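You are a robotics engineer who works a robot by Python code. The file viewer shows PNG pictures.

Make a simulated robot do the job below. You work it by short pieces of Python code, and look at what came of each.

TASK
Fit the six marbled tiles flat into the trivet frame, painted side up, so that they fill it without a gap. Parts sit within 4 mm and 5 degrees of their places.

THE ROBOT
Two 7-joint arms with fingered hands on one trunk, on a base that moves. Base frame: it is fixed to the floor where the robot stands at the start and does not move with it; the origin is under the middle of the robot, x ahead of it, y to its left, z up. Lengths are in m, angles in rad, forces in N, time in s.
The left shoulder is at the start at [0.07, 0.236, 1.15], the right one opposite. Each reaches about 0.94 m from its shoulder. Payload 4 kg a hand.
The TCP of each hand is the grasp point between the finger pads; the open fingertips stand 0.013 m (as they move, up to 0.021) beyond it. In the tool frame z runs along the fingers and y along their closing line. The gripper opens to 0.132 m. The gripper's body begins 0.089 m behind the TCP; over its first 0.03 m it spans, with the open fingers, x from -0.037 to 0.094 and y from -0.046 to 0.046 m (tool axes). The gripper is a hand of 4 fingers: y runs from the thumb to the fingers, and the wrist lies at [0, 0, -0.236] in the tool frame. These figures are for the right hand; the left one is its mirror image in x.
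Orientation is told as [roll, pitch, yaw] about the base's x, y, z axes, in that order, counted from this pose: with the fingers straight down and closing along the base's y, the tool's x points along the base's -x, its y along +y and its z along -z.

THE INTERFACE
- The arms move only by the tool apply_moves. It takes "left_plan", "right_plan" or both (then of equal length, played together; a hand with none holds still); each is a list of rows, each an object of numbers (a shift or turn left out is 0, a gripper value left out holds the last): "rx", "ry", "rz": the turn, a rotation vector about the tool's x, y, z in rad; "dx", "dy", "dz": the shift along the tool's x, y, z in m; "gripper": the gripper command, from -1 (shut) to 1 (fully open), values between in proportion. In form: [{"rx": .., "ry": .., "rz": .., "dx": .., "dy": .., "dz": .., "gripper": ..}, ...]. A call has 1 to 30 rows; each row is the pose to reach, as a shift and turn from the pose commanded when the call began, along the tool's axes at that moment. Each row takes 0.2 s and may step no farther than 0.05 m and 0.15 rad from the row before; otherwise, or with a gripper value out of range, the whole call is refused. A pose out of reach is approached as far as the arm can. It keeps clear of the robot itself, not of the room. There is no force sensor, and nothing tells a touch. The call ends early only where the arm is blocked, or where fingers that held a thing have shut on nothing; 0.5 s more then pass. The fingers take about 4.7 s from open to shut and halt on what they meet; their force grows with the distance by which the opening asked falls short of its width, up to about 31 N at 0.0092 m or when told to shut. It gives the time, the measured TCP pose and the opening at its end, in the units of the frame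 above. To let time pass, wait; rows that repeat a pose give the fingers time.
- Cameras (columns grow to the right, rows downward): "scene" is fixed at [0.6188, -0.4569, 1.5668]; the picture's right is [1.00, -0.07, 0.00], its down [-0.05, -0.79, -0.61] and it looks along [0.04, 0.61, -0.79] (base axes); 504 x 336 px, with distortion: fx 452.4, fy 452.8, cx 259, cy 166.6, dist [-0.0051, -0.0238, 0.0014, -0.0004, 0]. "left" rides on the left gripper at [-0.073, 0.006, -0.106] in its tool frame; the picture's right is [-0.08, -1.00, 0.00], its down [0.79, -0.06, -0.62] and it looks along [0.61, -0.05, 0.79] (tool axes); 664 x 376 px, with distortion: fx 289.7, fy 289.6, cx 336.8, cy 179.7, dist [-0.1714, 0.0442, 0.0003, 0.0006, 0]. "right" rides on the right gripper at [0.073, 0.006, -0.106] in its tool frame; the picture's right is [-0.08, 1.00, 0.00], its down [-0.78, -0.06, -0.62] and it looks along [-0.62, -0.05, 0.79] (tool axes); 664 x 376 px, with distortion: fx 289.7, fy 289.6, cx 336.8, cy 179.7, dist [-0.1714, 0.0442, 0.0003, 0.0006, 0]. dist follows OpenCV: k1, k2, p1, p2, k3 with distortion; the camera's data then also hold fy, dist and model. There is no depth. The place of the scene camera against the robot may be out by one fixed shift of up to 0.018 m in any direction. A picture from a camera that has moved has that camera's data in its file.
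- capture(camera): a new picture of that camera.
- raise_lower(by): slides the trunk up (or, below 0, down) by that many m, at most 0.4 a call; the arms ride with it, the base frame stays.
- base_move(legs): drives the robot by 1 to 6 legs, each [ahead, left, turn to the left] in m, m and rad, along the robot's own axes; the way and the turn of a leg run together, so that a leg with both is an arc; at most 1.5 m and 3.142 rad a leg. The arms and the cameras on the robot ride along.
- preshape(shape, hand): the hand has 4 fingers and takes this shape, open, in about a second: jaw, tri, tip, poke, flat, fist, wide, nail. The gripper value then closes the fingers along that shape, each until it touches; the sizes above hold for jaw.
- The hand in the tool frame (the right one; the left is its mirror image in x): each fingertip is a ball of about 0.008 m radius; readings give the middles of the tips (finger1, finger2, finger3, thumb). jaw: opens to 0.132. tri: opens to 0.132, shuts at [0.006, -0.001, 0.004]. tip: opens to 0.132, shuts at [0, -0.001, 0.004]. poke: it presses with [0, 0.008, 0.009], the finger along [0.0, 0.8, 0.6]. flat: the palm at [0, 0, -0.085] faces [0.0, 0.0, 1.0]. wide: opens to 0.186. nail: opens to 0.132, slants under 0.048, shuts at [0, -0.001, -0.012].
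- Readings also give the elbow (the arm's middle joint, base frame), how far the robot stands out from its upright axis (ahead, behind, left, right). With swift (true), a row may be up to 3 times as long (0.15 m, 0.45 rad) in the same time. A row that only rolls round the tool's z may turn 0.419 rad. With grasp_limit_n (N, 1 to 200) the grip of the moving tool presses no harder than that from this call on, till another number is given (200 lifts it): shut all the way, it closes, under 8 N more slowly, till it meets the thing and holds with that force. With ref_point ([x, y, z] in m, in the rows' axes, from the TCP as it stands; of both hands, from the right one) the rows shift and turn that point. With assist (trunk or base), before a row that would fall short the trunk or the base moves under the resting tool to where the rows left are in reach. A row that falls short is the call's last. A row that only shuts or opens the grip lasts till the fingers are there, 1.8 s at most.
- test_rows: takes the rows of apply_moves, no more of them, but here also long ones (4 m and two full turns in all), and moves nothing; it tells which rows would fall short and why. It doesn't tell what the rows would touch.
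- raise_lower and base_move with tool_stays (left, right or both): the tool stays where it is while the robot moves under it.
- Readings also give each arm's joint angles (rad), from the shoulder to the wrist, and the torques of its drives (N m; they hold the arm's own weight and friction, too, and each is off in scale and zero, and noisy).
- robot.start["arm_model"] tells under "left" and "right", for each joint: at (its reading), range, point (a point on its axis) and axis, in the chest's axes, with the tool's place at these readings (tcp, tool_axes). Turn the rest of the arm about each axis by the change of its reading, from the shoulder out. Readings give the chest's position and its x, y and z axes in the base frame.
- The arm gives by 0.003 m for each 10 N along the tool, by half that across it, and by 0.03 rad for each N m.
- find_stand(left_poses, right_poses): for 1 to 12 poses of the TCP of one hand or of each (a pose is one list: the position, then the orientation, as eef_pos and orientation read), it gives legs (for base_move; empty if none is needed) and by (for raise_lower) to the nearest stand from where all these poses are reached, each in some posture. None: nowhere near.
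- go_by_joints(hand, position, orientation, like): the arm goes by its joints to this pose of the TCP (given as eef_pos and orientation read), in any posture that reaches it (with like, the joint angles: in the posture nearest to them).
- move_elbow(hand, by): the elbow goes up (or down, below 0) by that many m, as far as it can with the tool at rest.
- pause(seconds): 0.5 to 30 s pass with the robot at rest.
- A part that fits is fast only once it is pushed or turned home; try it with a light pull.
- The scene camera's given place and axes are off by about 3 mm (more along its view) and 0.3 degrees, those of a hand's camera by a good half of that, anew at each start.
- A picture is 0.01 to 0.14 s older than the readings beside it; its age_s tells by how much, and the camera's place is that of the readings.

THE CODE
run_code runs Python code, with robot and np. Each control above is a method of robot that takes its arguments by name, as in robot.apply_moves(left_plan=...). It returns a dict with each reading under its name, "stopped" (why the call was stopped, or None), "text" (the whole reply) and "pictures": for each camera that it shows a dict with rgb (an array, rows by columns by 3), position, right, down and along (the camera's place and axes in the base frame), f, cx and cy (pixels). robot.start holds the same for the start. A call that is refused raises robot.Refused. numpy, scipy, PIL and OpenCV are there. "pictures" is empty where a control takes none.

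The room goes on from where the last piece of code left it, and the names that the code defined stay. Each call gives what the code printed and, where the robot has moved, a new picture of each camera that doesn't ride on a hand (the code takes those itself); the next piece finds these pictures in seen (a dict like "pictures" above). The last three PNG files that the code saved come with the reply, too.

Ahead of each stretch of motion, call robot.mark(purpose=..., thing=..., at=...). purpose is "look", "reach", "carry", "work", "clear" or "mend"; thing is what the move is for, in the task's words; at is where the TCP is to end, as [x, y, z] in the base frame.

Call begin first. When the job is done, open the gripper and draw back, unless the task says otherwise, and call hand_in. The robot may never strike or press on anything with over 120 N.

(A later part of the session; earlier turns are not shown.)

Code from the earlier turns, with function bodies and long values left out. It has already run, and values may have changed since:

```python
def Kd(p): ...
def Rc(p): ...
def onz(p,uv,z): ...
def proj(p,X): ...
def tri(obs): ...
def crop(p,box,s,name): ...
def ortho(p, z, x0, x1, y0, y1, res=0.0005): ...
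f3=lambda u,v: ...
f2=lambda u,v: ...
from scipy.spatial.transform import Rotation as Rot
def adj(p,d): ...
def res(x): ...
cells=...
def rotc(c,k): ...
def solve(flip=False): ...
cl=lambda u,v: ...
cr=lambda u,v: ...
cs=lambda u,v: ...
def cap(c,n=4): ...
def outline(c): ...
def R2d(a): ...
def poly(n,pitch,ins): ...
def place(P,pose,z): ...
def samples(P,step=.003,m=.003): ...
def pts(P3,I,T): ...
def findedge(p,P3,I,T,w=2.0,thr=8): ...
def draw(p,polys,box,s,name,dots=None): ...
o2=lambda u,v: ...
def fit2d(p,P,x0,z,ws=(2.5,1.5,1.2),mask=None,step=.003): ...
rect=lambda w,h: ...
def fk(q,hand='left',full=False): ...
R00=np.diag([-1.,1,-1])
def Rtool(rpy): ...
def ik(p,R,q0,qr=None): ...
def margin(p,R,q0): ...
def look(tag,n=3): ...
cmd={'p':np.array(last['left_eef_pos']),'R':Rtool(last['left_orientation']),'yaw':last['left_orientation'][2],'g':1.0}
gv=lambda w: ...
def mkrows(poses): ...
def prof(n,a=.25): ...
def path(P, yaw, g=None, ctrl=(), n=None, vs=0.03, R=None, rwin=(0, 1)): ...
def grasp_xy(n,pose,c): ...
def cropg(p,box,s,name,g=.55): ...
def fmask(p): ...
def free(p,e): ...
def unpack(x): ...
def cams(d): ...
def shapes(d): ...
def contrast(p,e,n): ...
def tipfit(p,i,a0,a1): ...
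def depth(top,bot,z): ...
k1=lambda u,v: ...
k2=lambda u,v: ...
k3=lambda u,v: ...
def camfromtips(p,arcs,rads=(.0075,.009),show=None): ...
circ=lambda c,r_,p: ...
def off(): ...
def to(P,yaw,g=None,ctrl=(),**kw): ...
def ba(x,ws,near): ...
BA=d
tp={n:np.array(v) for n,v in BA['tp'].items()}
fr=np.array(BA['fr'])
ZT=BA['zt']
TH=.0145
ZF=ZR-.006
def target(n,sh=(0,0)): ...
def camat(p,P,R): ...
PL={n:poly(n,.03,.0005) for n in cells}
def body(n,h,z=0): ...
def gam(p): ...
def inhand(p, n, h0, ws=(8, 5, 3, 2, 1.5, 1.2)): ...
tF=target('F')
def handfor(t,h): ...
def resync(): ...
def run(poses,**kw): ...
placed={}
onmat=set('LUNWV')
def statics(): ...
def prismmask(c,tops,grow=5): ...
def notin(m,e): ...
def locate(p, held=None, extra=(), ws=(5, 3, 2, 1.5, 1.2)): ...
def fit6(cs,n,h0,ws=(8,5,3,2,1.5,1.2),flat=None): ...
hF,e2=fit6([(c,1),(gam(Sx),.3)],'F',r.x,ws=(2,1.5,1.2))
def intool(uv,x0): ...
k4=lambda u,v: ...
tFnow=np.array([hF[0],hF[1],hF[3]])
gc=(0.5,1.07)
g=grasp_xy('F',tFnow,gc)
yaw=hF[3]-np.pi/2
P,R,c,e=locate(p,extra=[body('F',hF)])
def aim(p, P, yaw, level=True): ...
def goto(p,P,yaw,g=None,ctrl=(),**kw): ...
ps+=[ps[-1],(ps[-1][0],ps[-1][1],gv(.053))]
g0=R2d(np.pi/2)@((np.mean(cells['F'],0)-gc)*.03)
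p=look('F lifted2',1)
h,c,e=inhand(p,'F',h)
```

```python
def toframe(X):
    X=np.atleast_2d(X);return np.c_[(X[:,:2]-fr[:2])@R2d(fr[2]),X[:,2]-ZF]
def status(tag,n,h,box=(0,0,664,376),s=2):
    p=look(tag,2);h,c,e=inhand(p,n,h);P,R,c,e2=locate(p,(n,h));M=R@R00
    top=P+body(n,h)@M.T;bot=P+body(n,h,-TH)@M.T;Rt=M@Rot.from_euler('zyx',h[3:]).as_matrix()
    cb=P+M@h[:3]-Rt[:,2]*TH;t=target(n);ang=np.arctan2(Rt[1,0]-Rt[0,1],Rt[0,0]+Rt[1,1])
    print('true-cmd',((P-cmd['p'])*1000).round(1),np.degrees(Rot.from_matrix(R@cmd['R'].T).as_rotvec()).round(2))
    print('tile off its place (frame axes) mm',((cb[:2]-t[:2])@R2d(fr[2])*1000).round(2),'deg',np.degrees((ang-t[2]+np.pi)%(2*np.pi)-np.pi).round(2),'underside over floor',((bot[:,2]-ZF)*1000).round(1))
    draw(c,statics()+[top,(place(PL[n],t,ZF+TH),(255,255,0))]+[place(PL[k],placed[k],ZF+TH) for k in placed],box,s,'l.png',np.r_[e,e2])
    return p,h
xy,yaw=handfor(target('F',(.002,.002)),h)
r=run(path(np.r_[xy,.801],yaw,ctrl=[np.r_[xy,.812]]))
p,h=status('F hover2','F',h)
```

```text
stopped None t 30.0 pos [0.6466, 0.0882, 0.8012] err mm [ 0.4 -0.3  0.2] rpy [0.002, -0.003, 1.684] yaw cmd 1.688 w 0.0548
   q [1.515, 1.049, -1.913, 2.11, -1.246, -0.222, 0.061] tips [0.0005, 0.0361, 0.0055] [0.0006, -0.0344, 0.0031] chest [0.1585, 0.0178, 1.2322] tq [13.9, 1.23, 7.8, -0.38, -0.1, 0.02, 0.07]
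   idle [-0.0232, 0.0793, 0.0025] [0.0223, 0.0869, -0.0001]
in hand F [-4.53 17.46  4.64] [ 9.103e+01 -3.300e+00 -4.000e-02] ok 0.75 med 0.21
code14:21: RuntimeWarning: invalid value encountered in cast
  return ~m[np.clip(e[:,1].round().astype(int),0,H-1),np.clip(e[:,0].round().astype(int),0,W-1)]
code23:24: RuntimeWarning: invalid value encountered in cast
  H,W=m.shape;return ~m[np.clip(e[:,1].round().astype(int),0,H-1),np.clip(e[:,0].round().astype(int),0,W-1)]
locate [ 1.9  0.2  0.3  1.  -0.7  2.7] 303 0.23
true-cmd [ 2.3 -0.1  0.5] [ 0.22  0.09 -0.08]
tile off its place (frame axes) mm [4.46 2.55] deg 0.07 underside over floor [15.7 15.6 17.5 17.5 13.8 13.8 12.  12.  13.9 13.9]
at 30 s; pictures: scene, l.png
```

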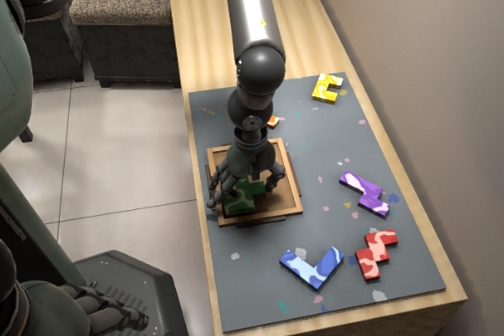

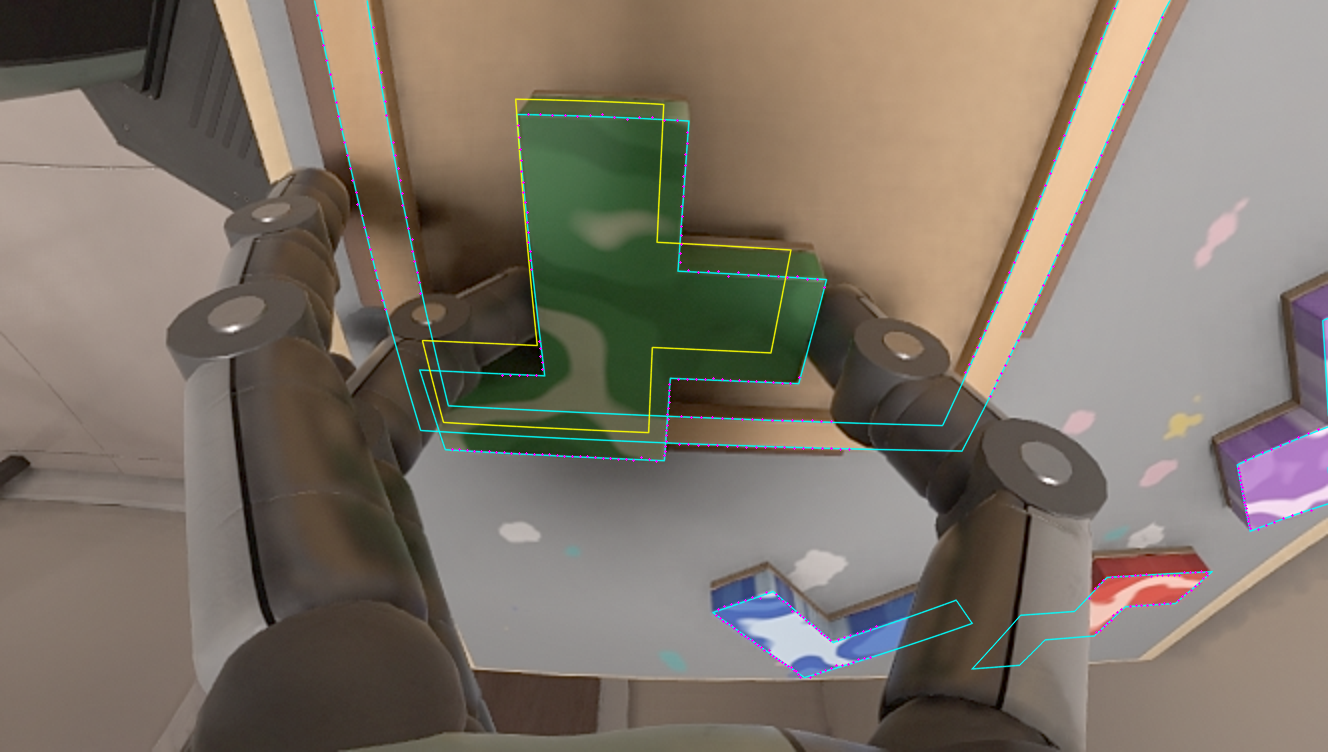

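```python
import warnings;warnings.filterwarnings('ignore')
def tilecmd(p,n,h,sh,hz,dang=0):
    t=target(n,sh);Rt=Rot.from_euler('z',t[2]+dang).as_matrix();M=Rt@Rot.from_euler('zyx',h[3:]).as_matrix().T
    P=np.r_[t[:2],ZF+TH+hz]-M@h[:3]
    return P-(p['P']-cmd['p']),cmd['R']@p['R'].T@M@R00
def lower(p,n,h,steps,dang=0):
    return [(*tilecmd(p,n,h,np.array(s[:2])/1000,s[2]/1000,dang),None) for s in steps]
ps=lower(p,'F',h,[(3,2,12),(1.5,1.2,8),(1,1,4),(0,0,2),(-1,-1,.8),(-1,-1,.3)])
r=run(ps);p,h=status('F down','F',h)
```

```text
stopped None t 31.3 pos [0.6423, 0.0873, 0.7878] err mm [1.1 2.5 1.1] rpy [0.003, 0.061, 1.685] yaw cmd 1.687 w 0.0548
   q [1.47, 1.098, -1.915, 2.121, -1.154, -0.264, 0.002] tips [0.0005, 0.0361, 0.0055] [0.0006, -0.0344, 0.0031] chest [0.1582, 0.018, 1.2323] tq [12.41, 0.26, 6.99, 0.54, 0.18, 0.03, 0.14]
   idle [-0.0224, 0.0812, 0.0034] [0.0223, 0.0869, -0.0001]
in hand F [-4.42 17.18  5.23] [90.85 -3.9   0.49] ok 0.74 med 0.23
locate [ 1.9 -1.1  0.4  1.4 -1.3  1.9] 285 0.24
true-cmd [3.  1.4 1.5] [ 0.09  0.13 -0.01]
tile off its place (frame axes) mm [0.02 0.63] deg -0.14 underside over floor [1.6 1.9 2.2 2.5 2.  2.3 2.  1.4 1.7 1.4]
at 31 s; pictures: scene, l.png
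```

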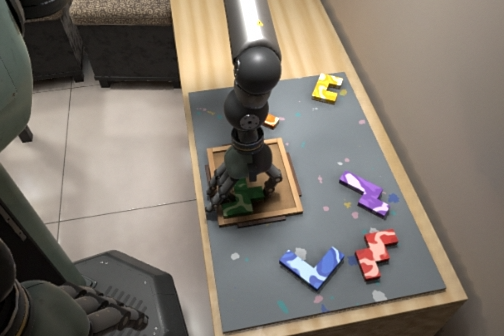

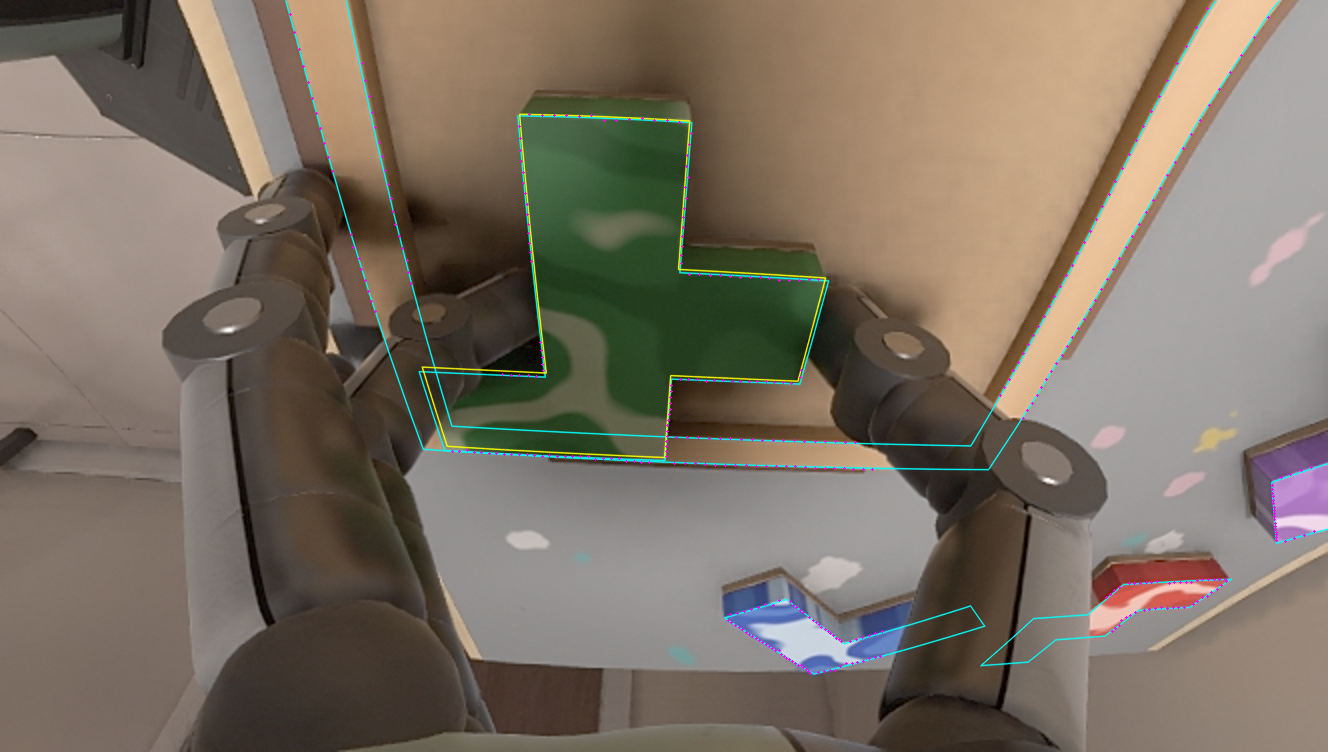

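```python
ps=lower(p,'F',h,[(-1,-1,1.9),(-1.8,-2,1.9)])
r=run(ps);p,h=status('F down2','F',h)
def scene(box=(200,130,310,235),s=10,polys=()):
    Sx=gam(adj(cap('scene',4),BA['sc']));draw(Sx,list(polys),box,s,'s.png');return Sx
Sx=scene()
```

```text
stopped None t 32.0 pos [0.6412, 0.0839, 0.7876] err mm [1.6 1.8 0.8] rpy [-0.009, 0.067, 1.685] yaw cmd 1.689 w 0.0549
   q [1.466, 1.096, -1.915, 2.133, -1.148, -0.281, 0.009] tips [-0.0003, 0.0361, 0.0055] [0.0003, -0.0368, 0.0042] chest [0.1581, 0.0193, 1.2321] tq [11.86, -1.05, 6.67, 1.14, 0.8, 0.32, 0.17]
   idle [-0.0234, 0.0794, 0.0028] [0.0223, 0.0869, -0.0001]
in hand F [-4.58 16.23  5.21] [90.87 -4.77  1.06] ok 0.72 med 0.26
locate [ 1.4  0.6  0.5 -0.   2.7 -0.5] 289 0.22
true-cmd [2.9 2.4 1.2] [ 0.15  0.27 -0.24]
tile off its place (frame axes) mm [-0.97 -0.79] deg -0.26 underside over floor [1.5 1.9 2.4 2.7 1.7 2.1 1.6 0.9 1.4 1. ]
at 32 s; pictures: scene, l.png, s.png
```

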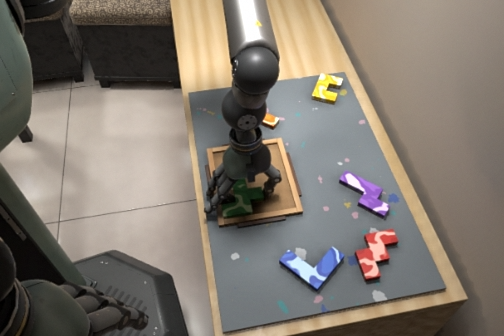

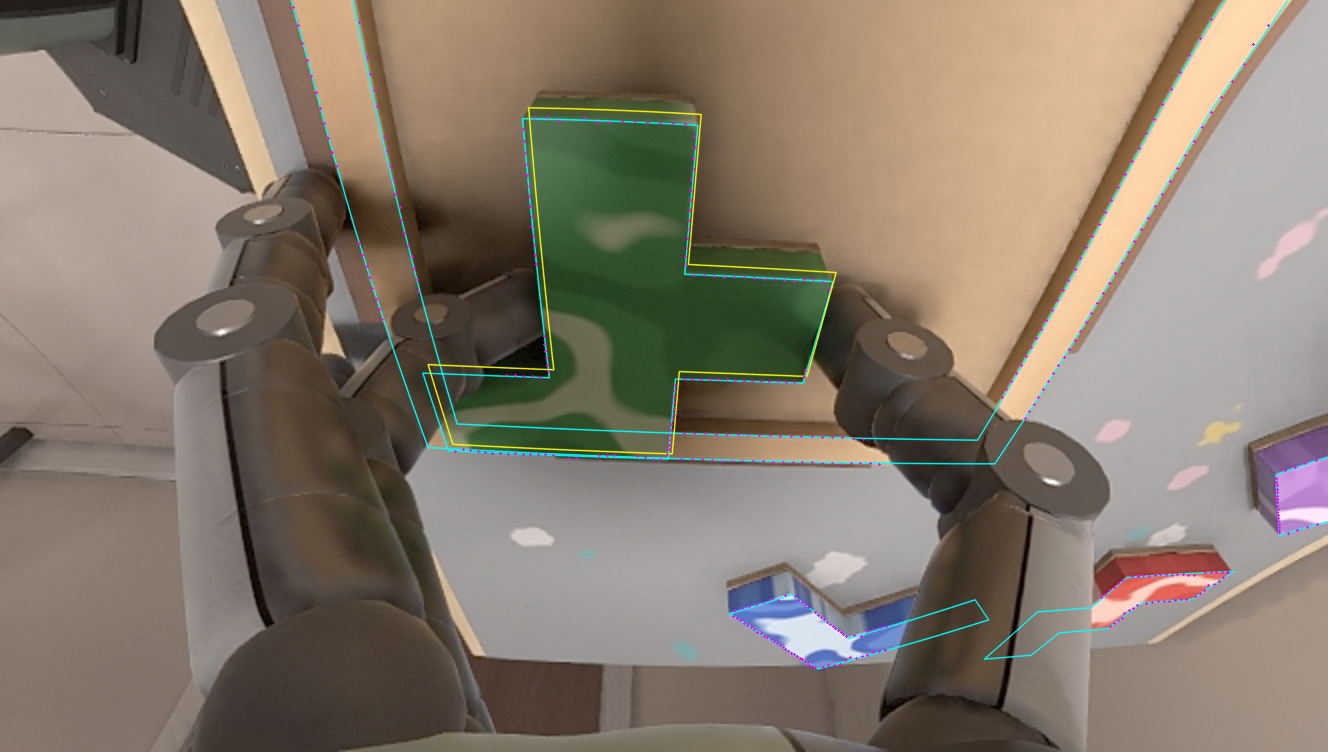

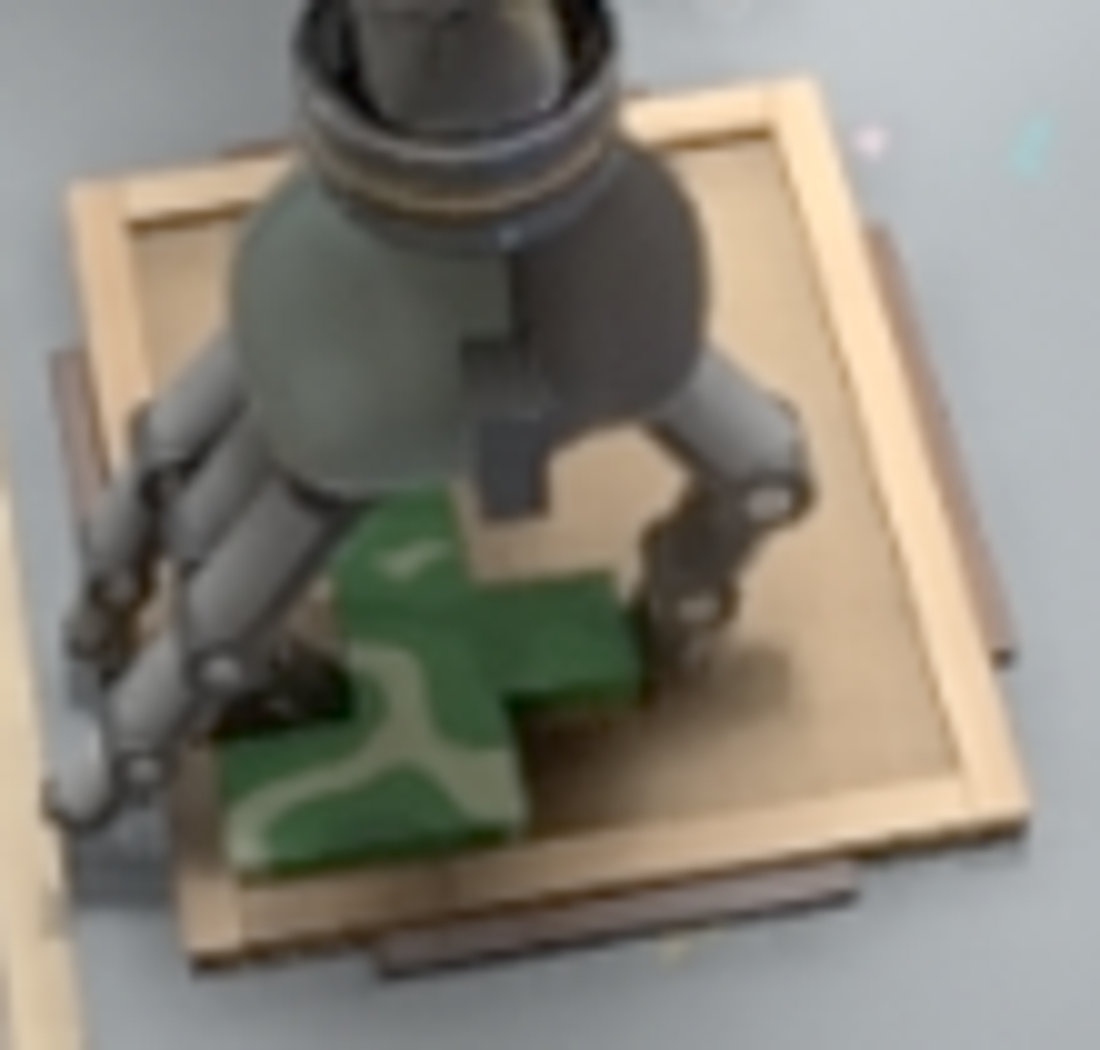

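```python
robot.mark(purpose='clear',thing='green marbled tile',at=[float(cmd['p'][0]),float(cmd['p'][1]),0.83])
ps=[(cmd['p']+[0,0,.0015],cmd['R'],gv(.064)),(cmd['p']+[0,0,.0015],cmd['R'],gv(.070))]+path(np.r_[cmd['p'][:2]+[0,.002],.83],cmd['yaw'],n=5)
r=run(ps)
def check(tag,ns,box=(0,0,664,376),s=2):
    p=look(tag,2);P,R,c,e=locate(p);print('true-cmd',((P-cmd['p'])*1000).round(1),np.degrees(Rot.from_matrix(R@cmd['R'].T).as_rotvec()).round(2));tops=[]
    for n in ns:
        t=placed[n];hh,e2=fit6([(c,1)],n,[t[0],t[1],ZF+TH,t[2],0,0],ws=(3,2,1.5,1.2));t=target(n)
        print('  6dof',n,((hh[:2]-t[:2])@R2d(fr[2])*1000).round(2),np.degrees(hh[3]-t[2]).round(2),'top over floor',((hh[2]-ZF)*1000).round(1))
        x2,e2,o,sd=fit2d(c,PL[n],[hh[0],hh[1],hh[3]],ZF+TH,mask=lambda e:free(p,e),step=.002);placed[n]=x2
        print('  flat',n,((x2[:2]-t[:2])@R2d(fr[2])*1000).round(2),np.degrees(x2[2]-t[2]).round(2),round(o,2),round(sd,2));e=np.r_[e,e2];tops.append(place(PL[n],x2,ZF+TH))
    draw(c,statics()+tops,box,s,'l.png',e);return p
placed['F']=target('F',(-.001,-.001))
p=check('F left','F')
```

```text
stopped None t 34.6 pos [0.6404, 0.0856, 0.8318] err mm [0.8 1.5 1.8] rpy [0.0, 0.002, 1.685] yaw cmd 1.689 w 0.0712
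   q [1.6, 1.059, -1.916, 2.18, -1.293, -0.173, 0.126] tips [-0.0002, 0.0444, 0.0054] [-0.0001, -0.0452, 0.0038] chest [0.1595, 0.0184, 1.2326] tq [12.87, -0.7, 7.66, -0.69, -0.15, 0.03, 0.05]
   idle [-0.023, 0.1029, -0.012] [0.0229, 0.1008, -0.011]
locate [ 1.9 -0.1 -0.  -0.3 -0.7 -1.3] 368 0.26
true-cmd [2.7 1.4 1.8] [-0.13 -0.05 -0.28]
fit6 F [0.6268 0.0787 0.7918] [187.38   0.69   0.92] [np.float64(0.87)] 0.19
  6dof F [-0.87 -0.82] -0.22 top over floor 14.5
  flat F [-0.94 -0.66] -0.25 0.88 0.41
at 35 s; pictures: scene, l.png
```

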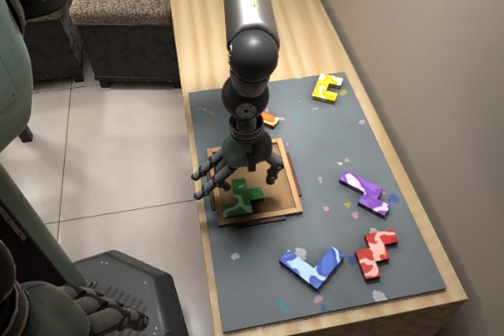

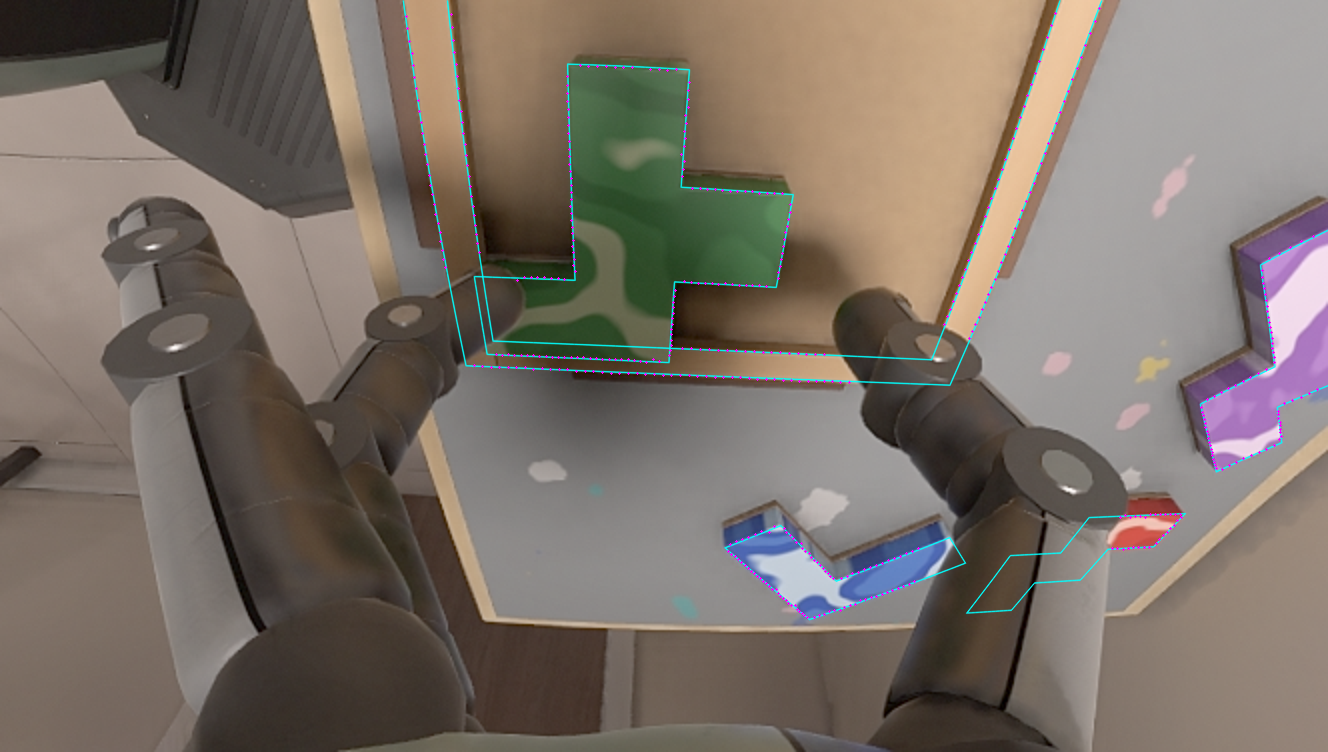

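```python
TIPX=np.array([.001,0])
def gripplan(n,gc,rel):
    yaw=tp[n][2]+rel;g=grasp_xy(n,tp[n],gc)-R2d(yaw)@TIPX
    h=np.r_[R2d(-yaw)@(tp[n][:2]-g),.001,-rel,0,0];return g,yaw,h
def over(n):
    p=look('over '+n,2);P,R,c,e=locate(p);print('true-cmd',((P-cmd['p'])*1000).round(1),np.degrees(Rot.from_matrix(R@cmd['R'].T).as_rotvec()).round(2))
    hh,e2=fit6([(c,1)],n,[*tp[n][:2],ZT,tp[n][2],0,0],ws=(3,2,1.5,1.2));print('tile moved',((hh[:3]-np.r_[tp[n][:2],ZT])*1000).round(1),np.degrees(hh[3]-tp[n][2]).round(2))
    draw(c,statics(),(0,0,664,376),2,'l.png',e);return p
gc=(0,.92);g,yaw,h=gripplan('V',gc,np.pi/2)
robot.mark(purpose='reach',thing='blue marbled tile',at=[float(g[0]),float(g[1]),0.785])
last=robot.preshape(shape='jaw',hand='left');cmd['g']=1
ps=path(np.r_[g,.812],yaw,ctrl=[np.r_[g,.85]],n=15);ps=[(a,b,gv(.043)) for a,b,_ in ps]
r=run(ps);p=over('V')
```

```text
stopped None t 38.9 pos [0.7371, -0.0889, 0.8122] err mm [ 0.9 -2.1  0.2] rpy [0.002, -0.005, 2.374] yaw cmd 2.373 w 0.0424
   q [1.599, 0.51, -1.946, 1.511, -1.211, 0.047, 0.728] tips [0.0006, 0.0285, 0.0053] [-0.0007, -0.0312, 0.0043] chest [0.1584, 0.0164, 1.2293] tq [21.44, -0.33, 8.47, -2.19, -0.02, -0.06, -0.02]
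   idle [-0.0231, 0.0291, 0.0053] [0.0234, 0.0292, 0.0053]
locate [ 2.3  1.9  0.6 -1.3 -0.5  0. ] 166 0.19
true-cmd [ 3.2 -0.2  0.8] [0.04 0.26 0.04]
fit6 V [ 0.7551 -0.0801  0.7854] [45.52 -0.09 -1.05] [np.float64(0.75)] 0.17
tile moved [ 0.2 -0.3 -0.9] -0.46
at 39 s; pictures: scene, l.png
```

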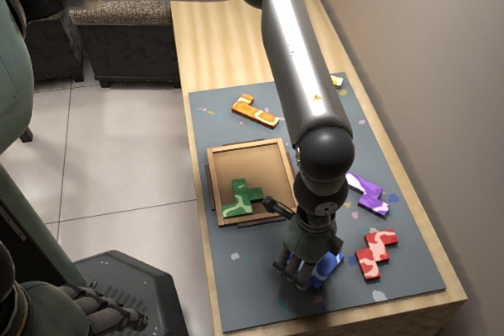

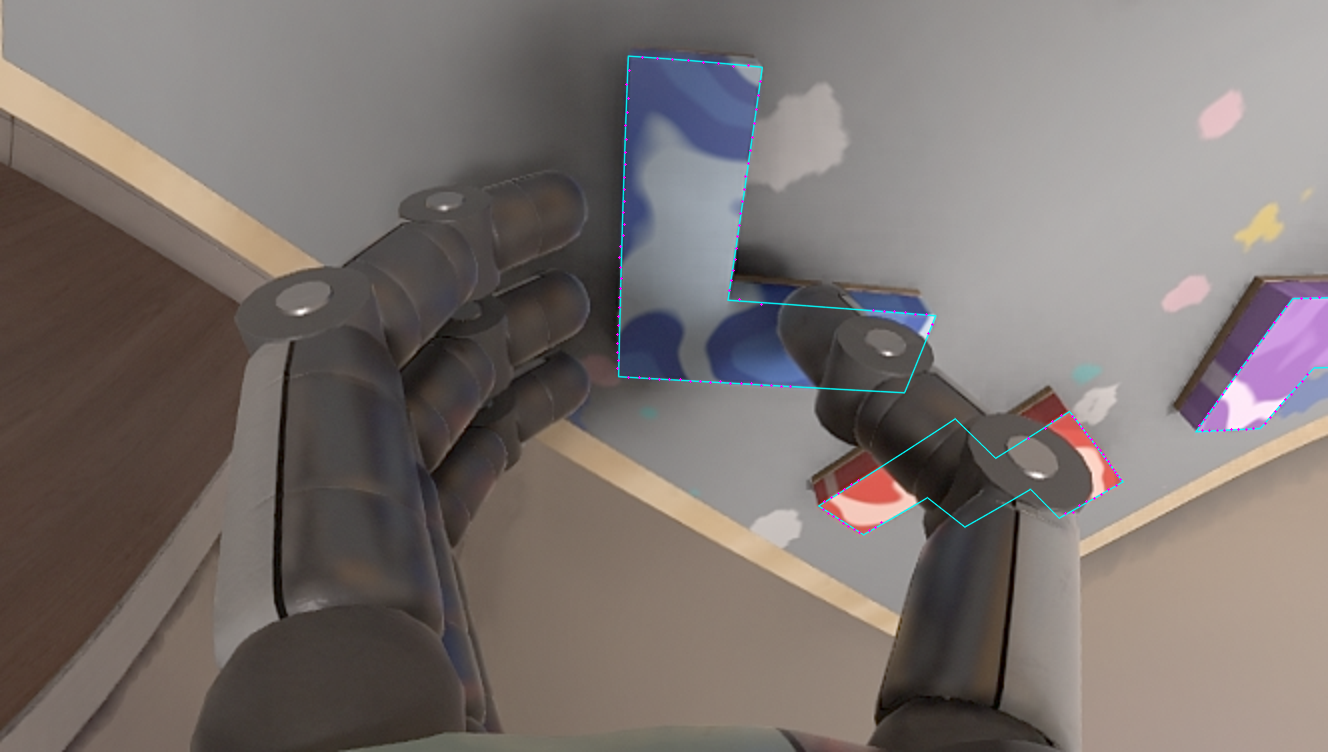

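```python
r=run(goto(p,np.r_[g,.7848],yaw-.004,n=4))
def down(n,h):
    p=look('at '+n,2);P,R,c,e=locate(p);print('true-cmd',((P-cmd['p'])*1000).round(1),'tile top over TCP',((ZT-P[2])*1000).round(1),'wanted',(h[:3]*1000).round(1))
    h,c,e=inhand(p,n,h,ws=(5,3,2,1.5,1.2));draw(c,[body(n,h)],(0,0,664,376),2,'l.png',e);return p,h
p,h=down('V',h)
```

```text
stopped None t 40.1 pos [0.7346, -0.0859, 0.7858] err mm [1.5 0.6 1.8] rpy [-0.005, 0.002, 2.363] yaw cmd 2.369 w 0.0424
   q [1.552, 0.501, -1.962, 1.494, -1.171, 0.005, 0.71] tips [0.0006, 0.0285, 0.0053] [-0.0007, -0.0312, 0.0043] chest [0.1585, 0.0164, 1.2293] tq [21.23, 0.38, 8.34, -1.67, -0.12, -0.01, 0.16]
   idle [-0.0231, 0.0291, 0.0053] [0.0234, 0.0292, 0.0053]
locate [ 2.5  0.8 -0.5 -0.6 -0.1 -0.8] 144 0.19
true-cmd [4.1 1.5 1.3] tile top over TCP 0.9 wanted [ -8.6 -18.    1. ]
in hand V [ -9.03 -16.32   0.67] [-89.29   0.12   0.28] ok 0.73 med 0.21
at 40 s; pictures: scene, l.png
```

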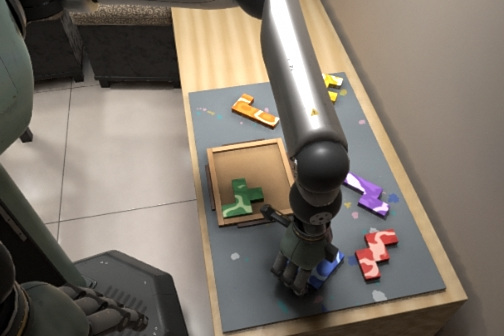

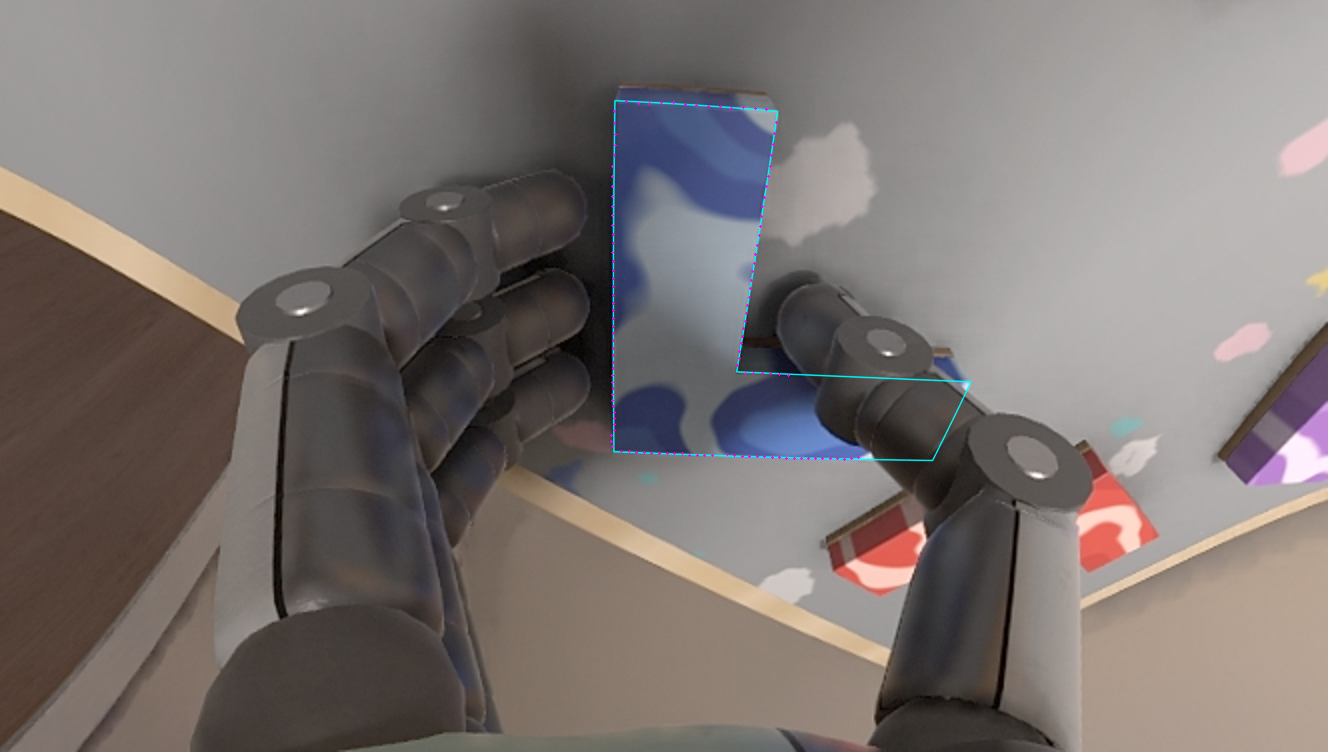

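```python
def griplift(n,h,w,thing,up=.018,sh=(0,0,0)):
    r=run([(cmd['p']+np.array(sh),cmd['R'],gv(w))])
    p=look('grip '+n,1);h,c,e=inhand(p,n,h,ws=(5,3,2,1.5,1.2))
    xy,yaw=handfor(target(n),h);robot.mark(purpose='carry',thing=thing,at=[float(xy[0]),float(xy[1]),0.793])
    r=run(path(cmd['p']+[0,0,up],cmd['yaw'],R=cmd['R'],n=4))
    p=look('lift '+n,1);h,c,e=inhand(p,n,h);draw(c,[body(n,h)],(0,0,664,376),2,'l.png',e);onmat.discard(n);return p,h
p,h=griplift('V',h,.023,'blue marbled tile')
```

```text
stopped None t 41.6 pos [0.7344, -0.0858, 0.7858] err mm [1.3 0.7 1.8] rpy [-0.005, 0.002, 2.363] yaw cmd 2.369 w 0.026
   q [1.552, 0.501, -1.962, 1.494, -1.171, 0.005, 0.71] tips [0.0003, 0.0202, 0.0053] [0.0007, -0.0223, 0.0026] chest [0.1584, 0.0165, 1.2293] tq [21.16, 0.35, 8.58, -1.57, -0.14, 0.0, 0.03]
   idle [-0.0237, 0.0212, 0.005] [0.0235, 0.0203, 0.0055]
in hand V [ -9.18 -17.12   1.97] [-89.55  -0.37  -0.71] ok 0.55 med 0.16
stopped None t 42.9 pos [0.7342, -0.0864, 0.8036] err mm [1.1 0.1 1.6] rpy [-0.005, 0.002, 2.363] yaw cmd 2.369 w 0.0259
   q [1.58, 0.513, -1.946, 1.518, -1.201, 0.019, 0.721] tips [0.0003, 0.0202, 0.0053] [0.0007, -0.0223, 0.0026] chest [0.1585, 0.0165, 1.2293] tq [21.38, 0.1, 8.8, -1.97, -0.19, 0.1, 0.05]
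   idle [-0.0237, 0.0212, 0.005] [0.0235, 0.0203, 0.0055]
in hand V [ -9.17 -17.56   1.66] [-89.36  -0.76  -0.23] ok 0.62 med 0.18
at 43 s; pictures: scene, l.png
```

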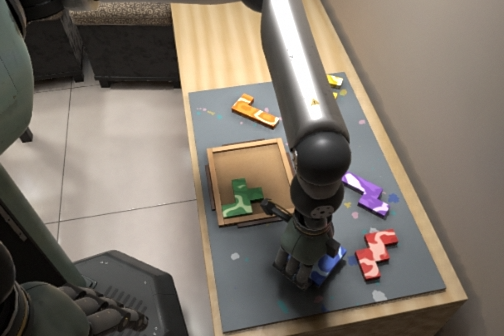

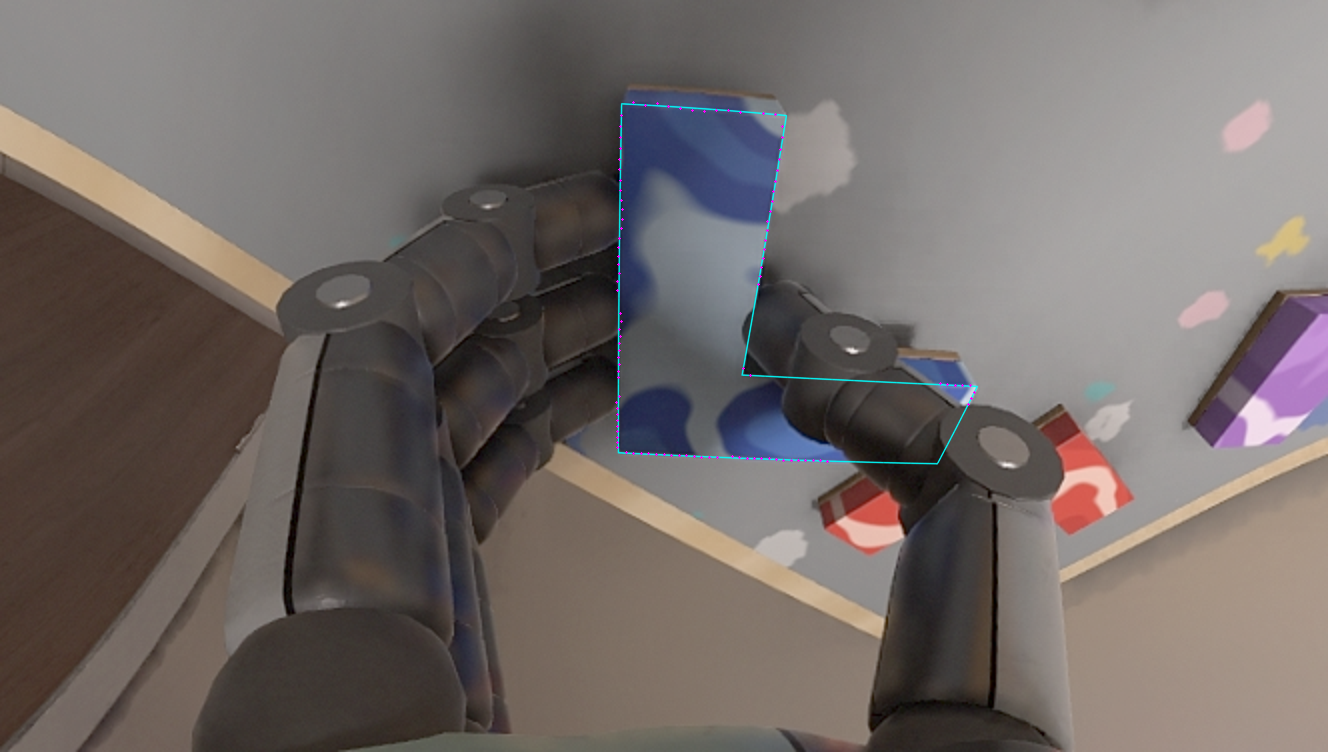

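```python
OFF=np.array([.0025,.0003,.001])
def carry(n,h,sh=(0,0),hz=.0195,wrap=0,**kw):
    xy,yaw=handfor(target(n,sh),h);yaw+=wrap;P=np.r_[xy,ZF+TH+hz-h[2]]-OFF
    ps=path(P,yaw,ctrl=[np.r_[cmd['p'][:2]*.95+P[:2]*.05,.825],np.r_[P[:2],.825]],**kw)
    t=robot.test_rows(left_plan=mkrows(ps));print(len(ps),round(np.degrees(yaw),1),t['text'][:200])
    assert t['text'].startswith('every');return run(ps)
r=carry('V',h,(.0003,-.0003));p,h=status('V hover','V',h)
```

```text
9 187.0 every row is in reach
left fingertips at the last pose, as now bent (base frame): [[0.671, 0.041, 0.804], [0.694, 0.045, 0.804], [0.716, 0.047, 0.804], [0.689, 0.086, 0.806]]
stopped None t 45.2 pos [0.6914, 0.064, 0.8101] err mm [ 0.8 -0.1  1.5] rpy [-0.005, -0.002, -3.021] yaw cmd 3.263 w 0.0257
   q [1.527, 0.97, -1.873, 1.946, -1.269, -0.145, 1.566] tips [0.0003, 0.0202, 0.0053] [0.0007, -0.0223, 0.0026] chest [0.1592, 0.0178, 1.232] tq [15.66, 0.18, 8.87, -0.29, -0.16, 0.06, 0.06]
   idle [-0.0237, 0.0212, 0.005] [0.0235, 0.0203, 0.0055]
in hand V [ -9.09 -17.49   1.96] [-8.942e+01 -1.130e+00 -2.000e-02] ok 0.58 med 0.14
locate [ 1.6  3.2 -0.5 -1.5 -0.3 -4.6] 358 0.13
true-cmd [2.4 3.1 0.9] [ 0.18  0.13 -0.31]
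tile off its place (frame axes) mm [0.29 2.41] deg -0.37 underside over floor [18.9 19.3 19.9 19.7 21.  20.9]
at 45 s; pictures: scene, l.png
```

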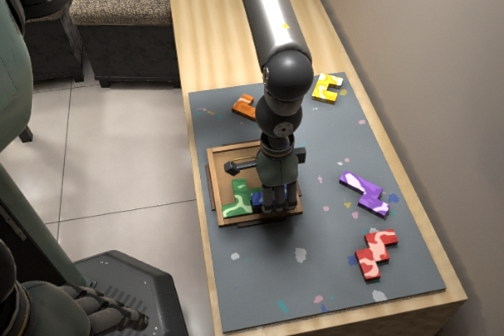

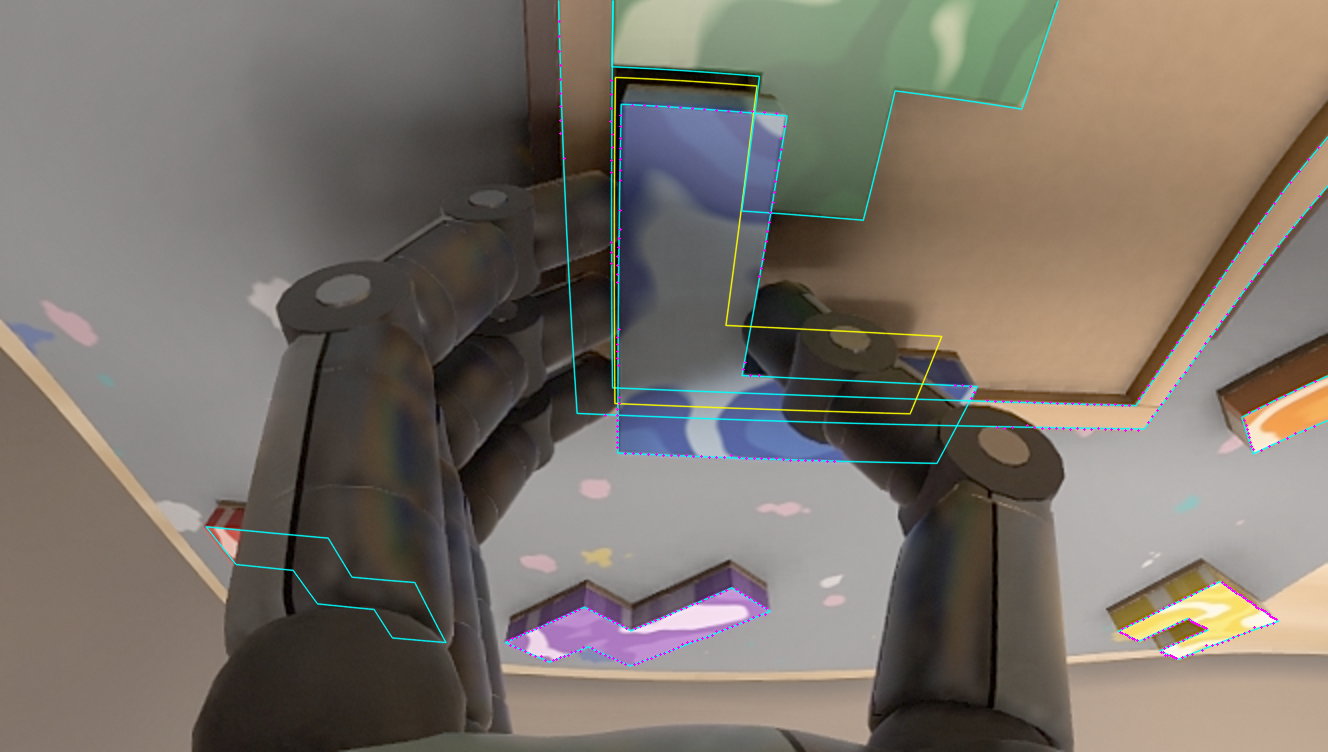

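```python
r=run(lower(p,'V',h,[(.1,.3,18),(0,-.7,15.5)]));p,h=status('V hover2','V',h)
```

```text
stopped None t 46.1 pos [0.6912, 0.0614, 0.8038] err mm [ 0.7  0.5 -0.4] rpy [0.0, 0.021, -3.013] yaw cmd 3.27 w 0.0257
   q [1.531, 0.958, -1.899, 1.955, -1.243, -0.178, 1.59] tips [0.0003, 0.0202, 0.0053] [0.0007, -0.0223, 0.0026] chest [0.1592, 0.0179, 1.2324] tq [16.13, -0.51, 8.75, -1.17, -0.13, 0.02, 0.11]
   idle [-0.0237, 0.0212, 0.005] [0.0235, 0.0203, 0.0055]
in hand V [ -9.14 -17.48   1.91] [-89.45  -1.09  -0.  ] ok 0.52 med 0.13
locate [ 1.8  2.2  0.6 -2.4 -0.5 -4.2] 334 0.12
true-cmd [2.4 2.7 0.2] [ 0.08  0.03 -0.2 ]
tile off its place (frame axes) mm [-0.   -1.09] deg 0.08 underside over floor [14.8 14.6 14.6 14.7 14.6 14.7]
at 46 s; pictures: scene, l.png
```

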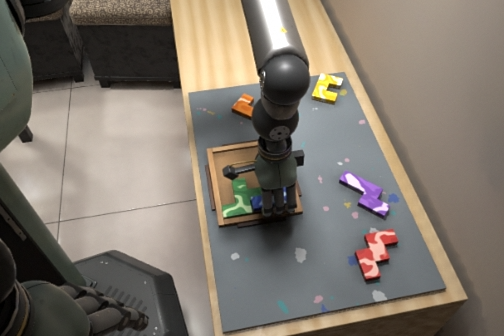

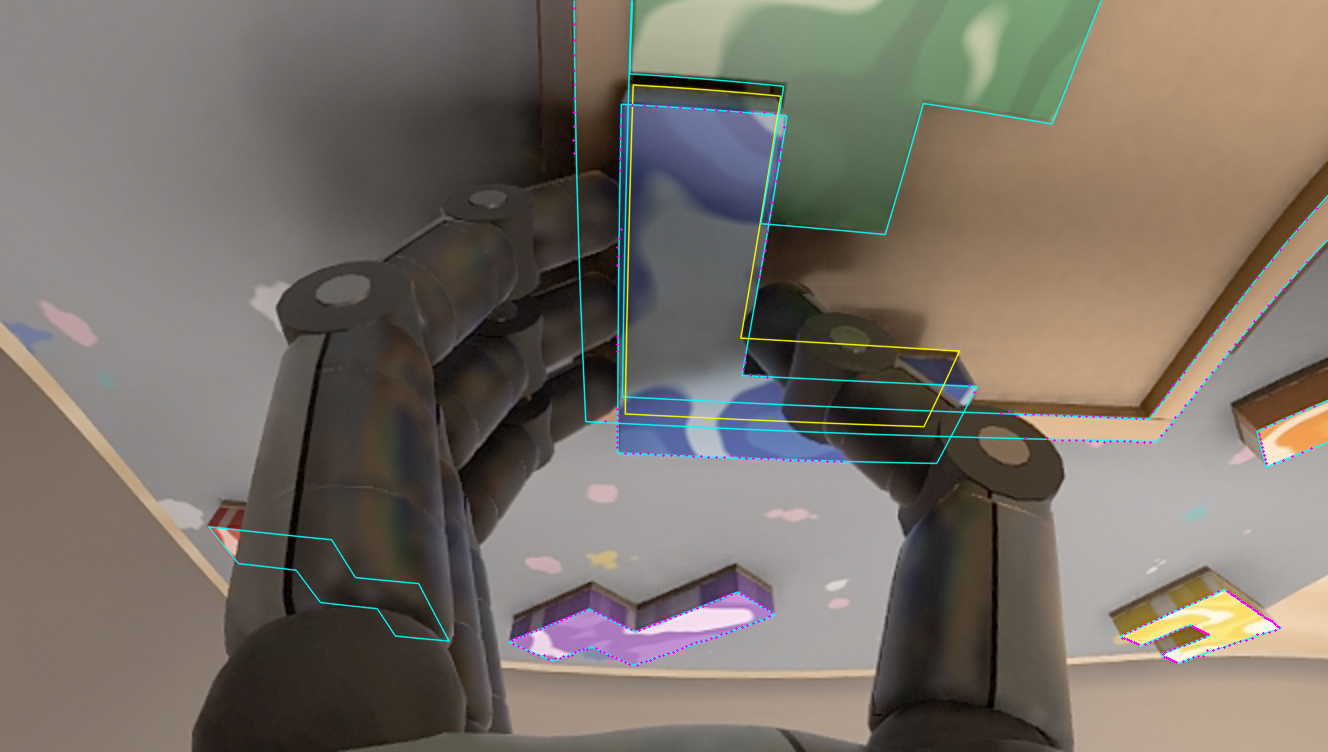

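```python
r=run(lower(p,'V',h,[(0,-.9,12),(0,-.2,9),(0,-.1,6.5),(.2,-.1,4.2)]));p,h=status('V down','V',h)
```

```text
stopped None t 47.2 pos [0.6908, 0.0623, 0.7946] err mm [0.2 0.4 0.9] rpy [0.0, 0.021, -3.013] yaw cmd 3.268 w 0.0264
   q [1.51, 0.953, -1.902, 1.937, -1.223, -0.19, 1.58] tips [0.0003, 0.0202, 0.0053] [0.0007, -0.0223, 0.0026] chest [0.1573, 0.0169, 1.2317] tq [13.16, 0.35, 7.49, -0.62, 0.08, 0.17, 0.05]
   idle [-0.0228, 0.0206, 0.0057] [0.0235, 0.0203, 0.0055]
in hand V [ -9.22 -17.61   1.85] [-89.85  -1.6    0.27] ok 0.52 med 0.14
locate [ 1.8  1.5  0.8 -2.5  0.1 -4. ] 318 0.13
true-cmd [2.  1.8 1.7] [-0.05 -0.07 -0.11]
tile off its place (frame axes) mm [-0.39 -0.87] deg -0.32 underside over floor [5.6 5.  5.2 5.6 6.1 6.3]
at 47 s; pictures: scene, l.png
```

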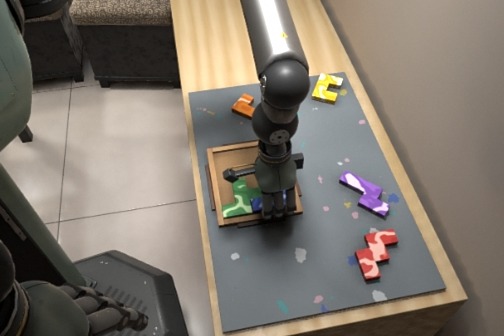

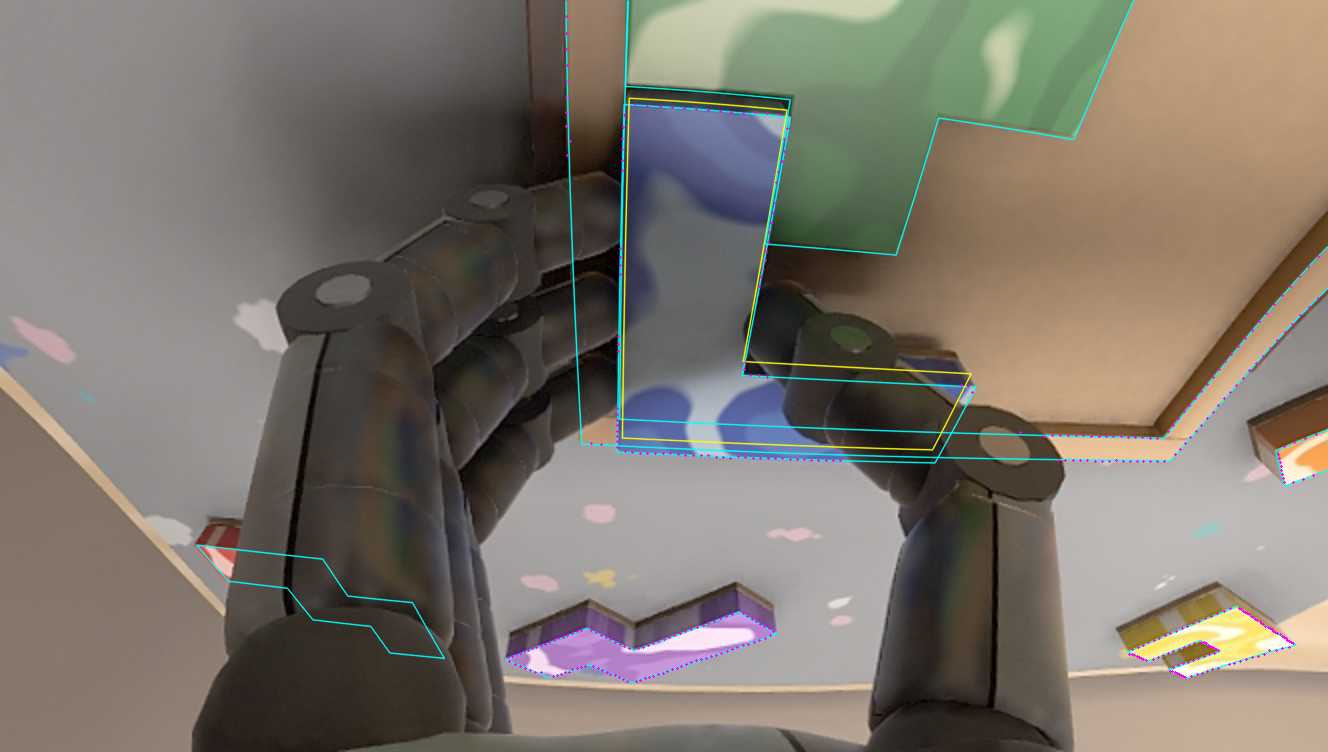

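```python
def nudge(steps,dang=0):
    return [(cmd['p']+np.r_[R2d(fr[2])@np.array(s[:2],float),s[2]]/1000,Rot.from_euler('z',np.radians(dang)).as_matrix()@cmd['R'],None) for s in steps]
r=run(nudge([(0,.5,2),(0,.5,1),(0,.4,-.3)]));p,h=status('V down2','V',h,(240,10,520,250),5)
```

```text
stopped None t 48.1 pos [0.6913, 0.0628, 0.7947] err mm [0.8 0.5 1.3] rpy [0.002, 0.02, -3.016] yaw cmd 3.268 w 0.0255
   q [1.51, 0.955, -1.901, 1.936, -1.222, -0.187, 1.571] tips [0.0003, 0.0202, 0.0053] [-0.0004, -0.0219, 0.0037] chest [0.157, 0.0167, 1.2316] tq [14.9, 1.45, 7.07, -1.69, -0.27, -0.36, 0.03]
   idle [-0.0228, 0.0206, 0.0057] [0.0235, 0.0203, 0.0055]
in hand V [ -9.04 -17.88   1.81] [-89.46  -1.33   0.44] ok 0.52 med 0.16
locate [ 1.7  1.1  0.6 -2.6  1.1 -3.1] 317 0.12
true-cmd [2.5 1.6 1.9] [-0.18  0.03 -0.23]
tile off its place (frame axes) mm [-0.05 -0.59] deg -0.05 underside over floor [5.6 4.6 4.7 5.4 5.7 6.1]
at 48 s; pictures: scene, l.png
```

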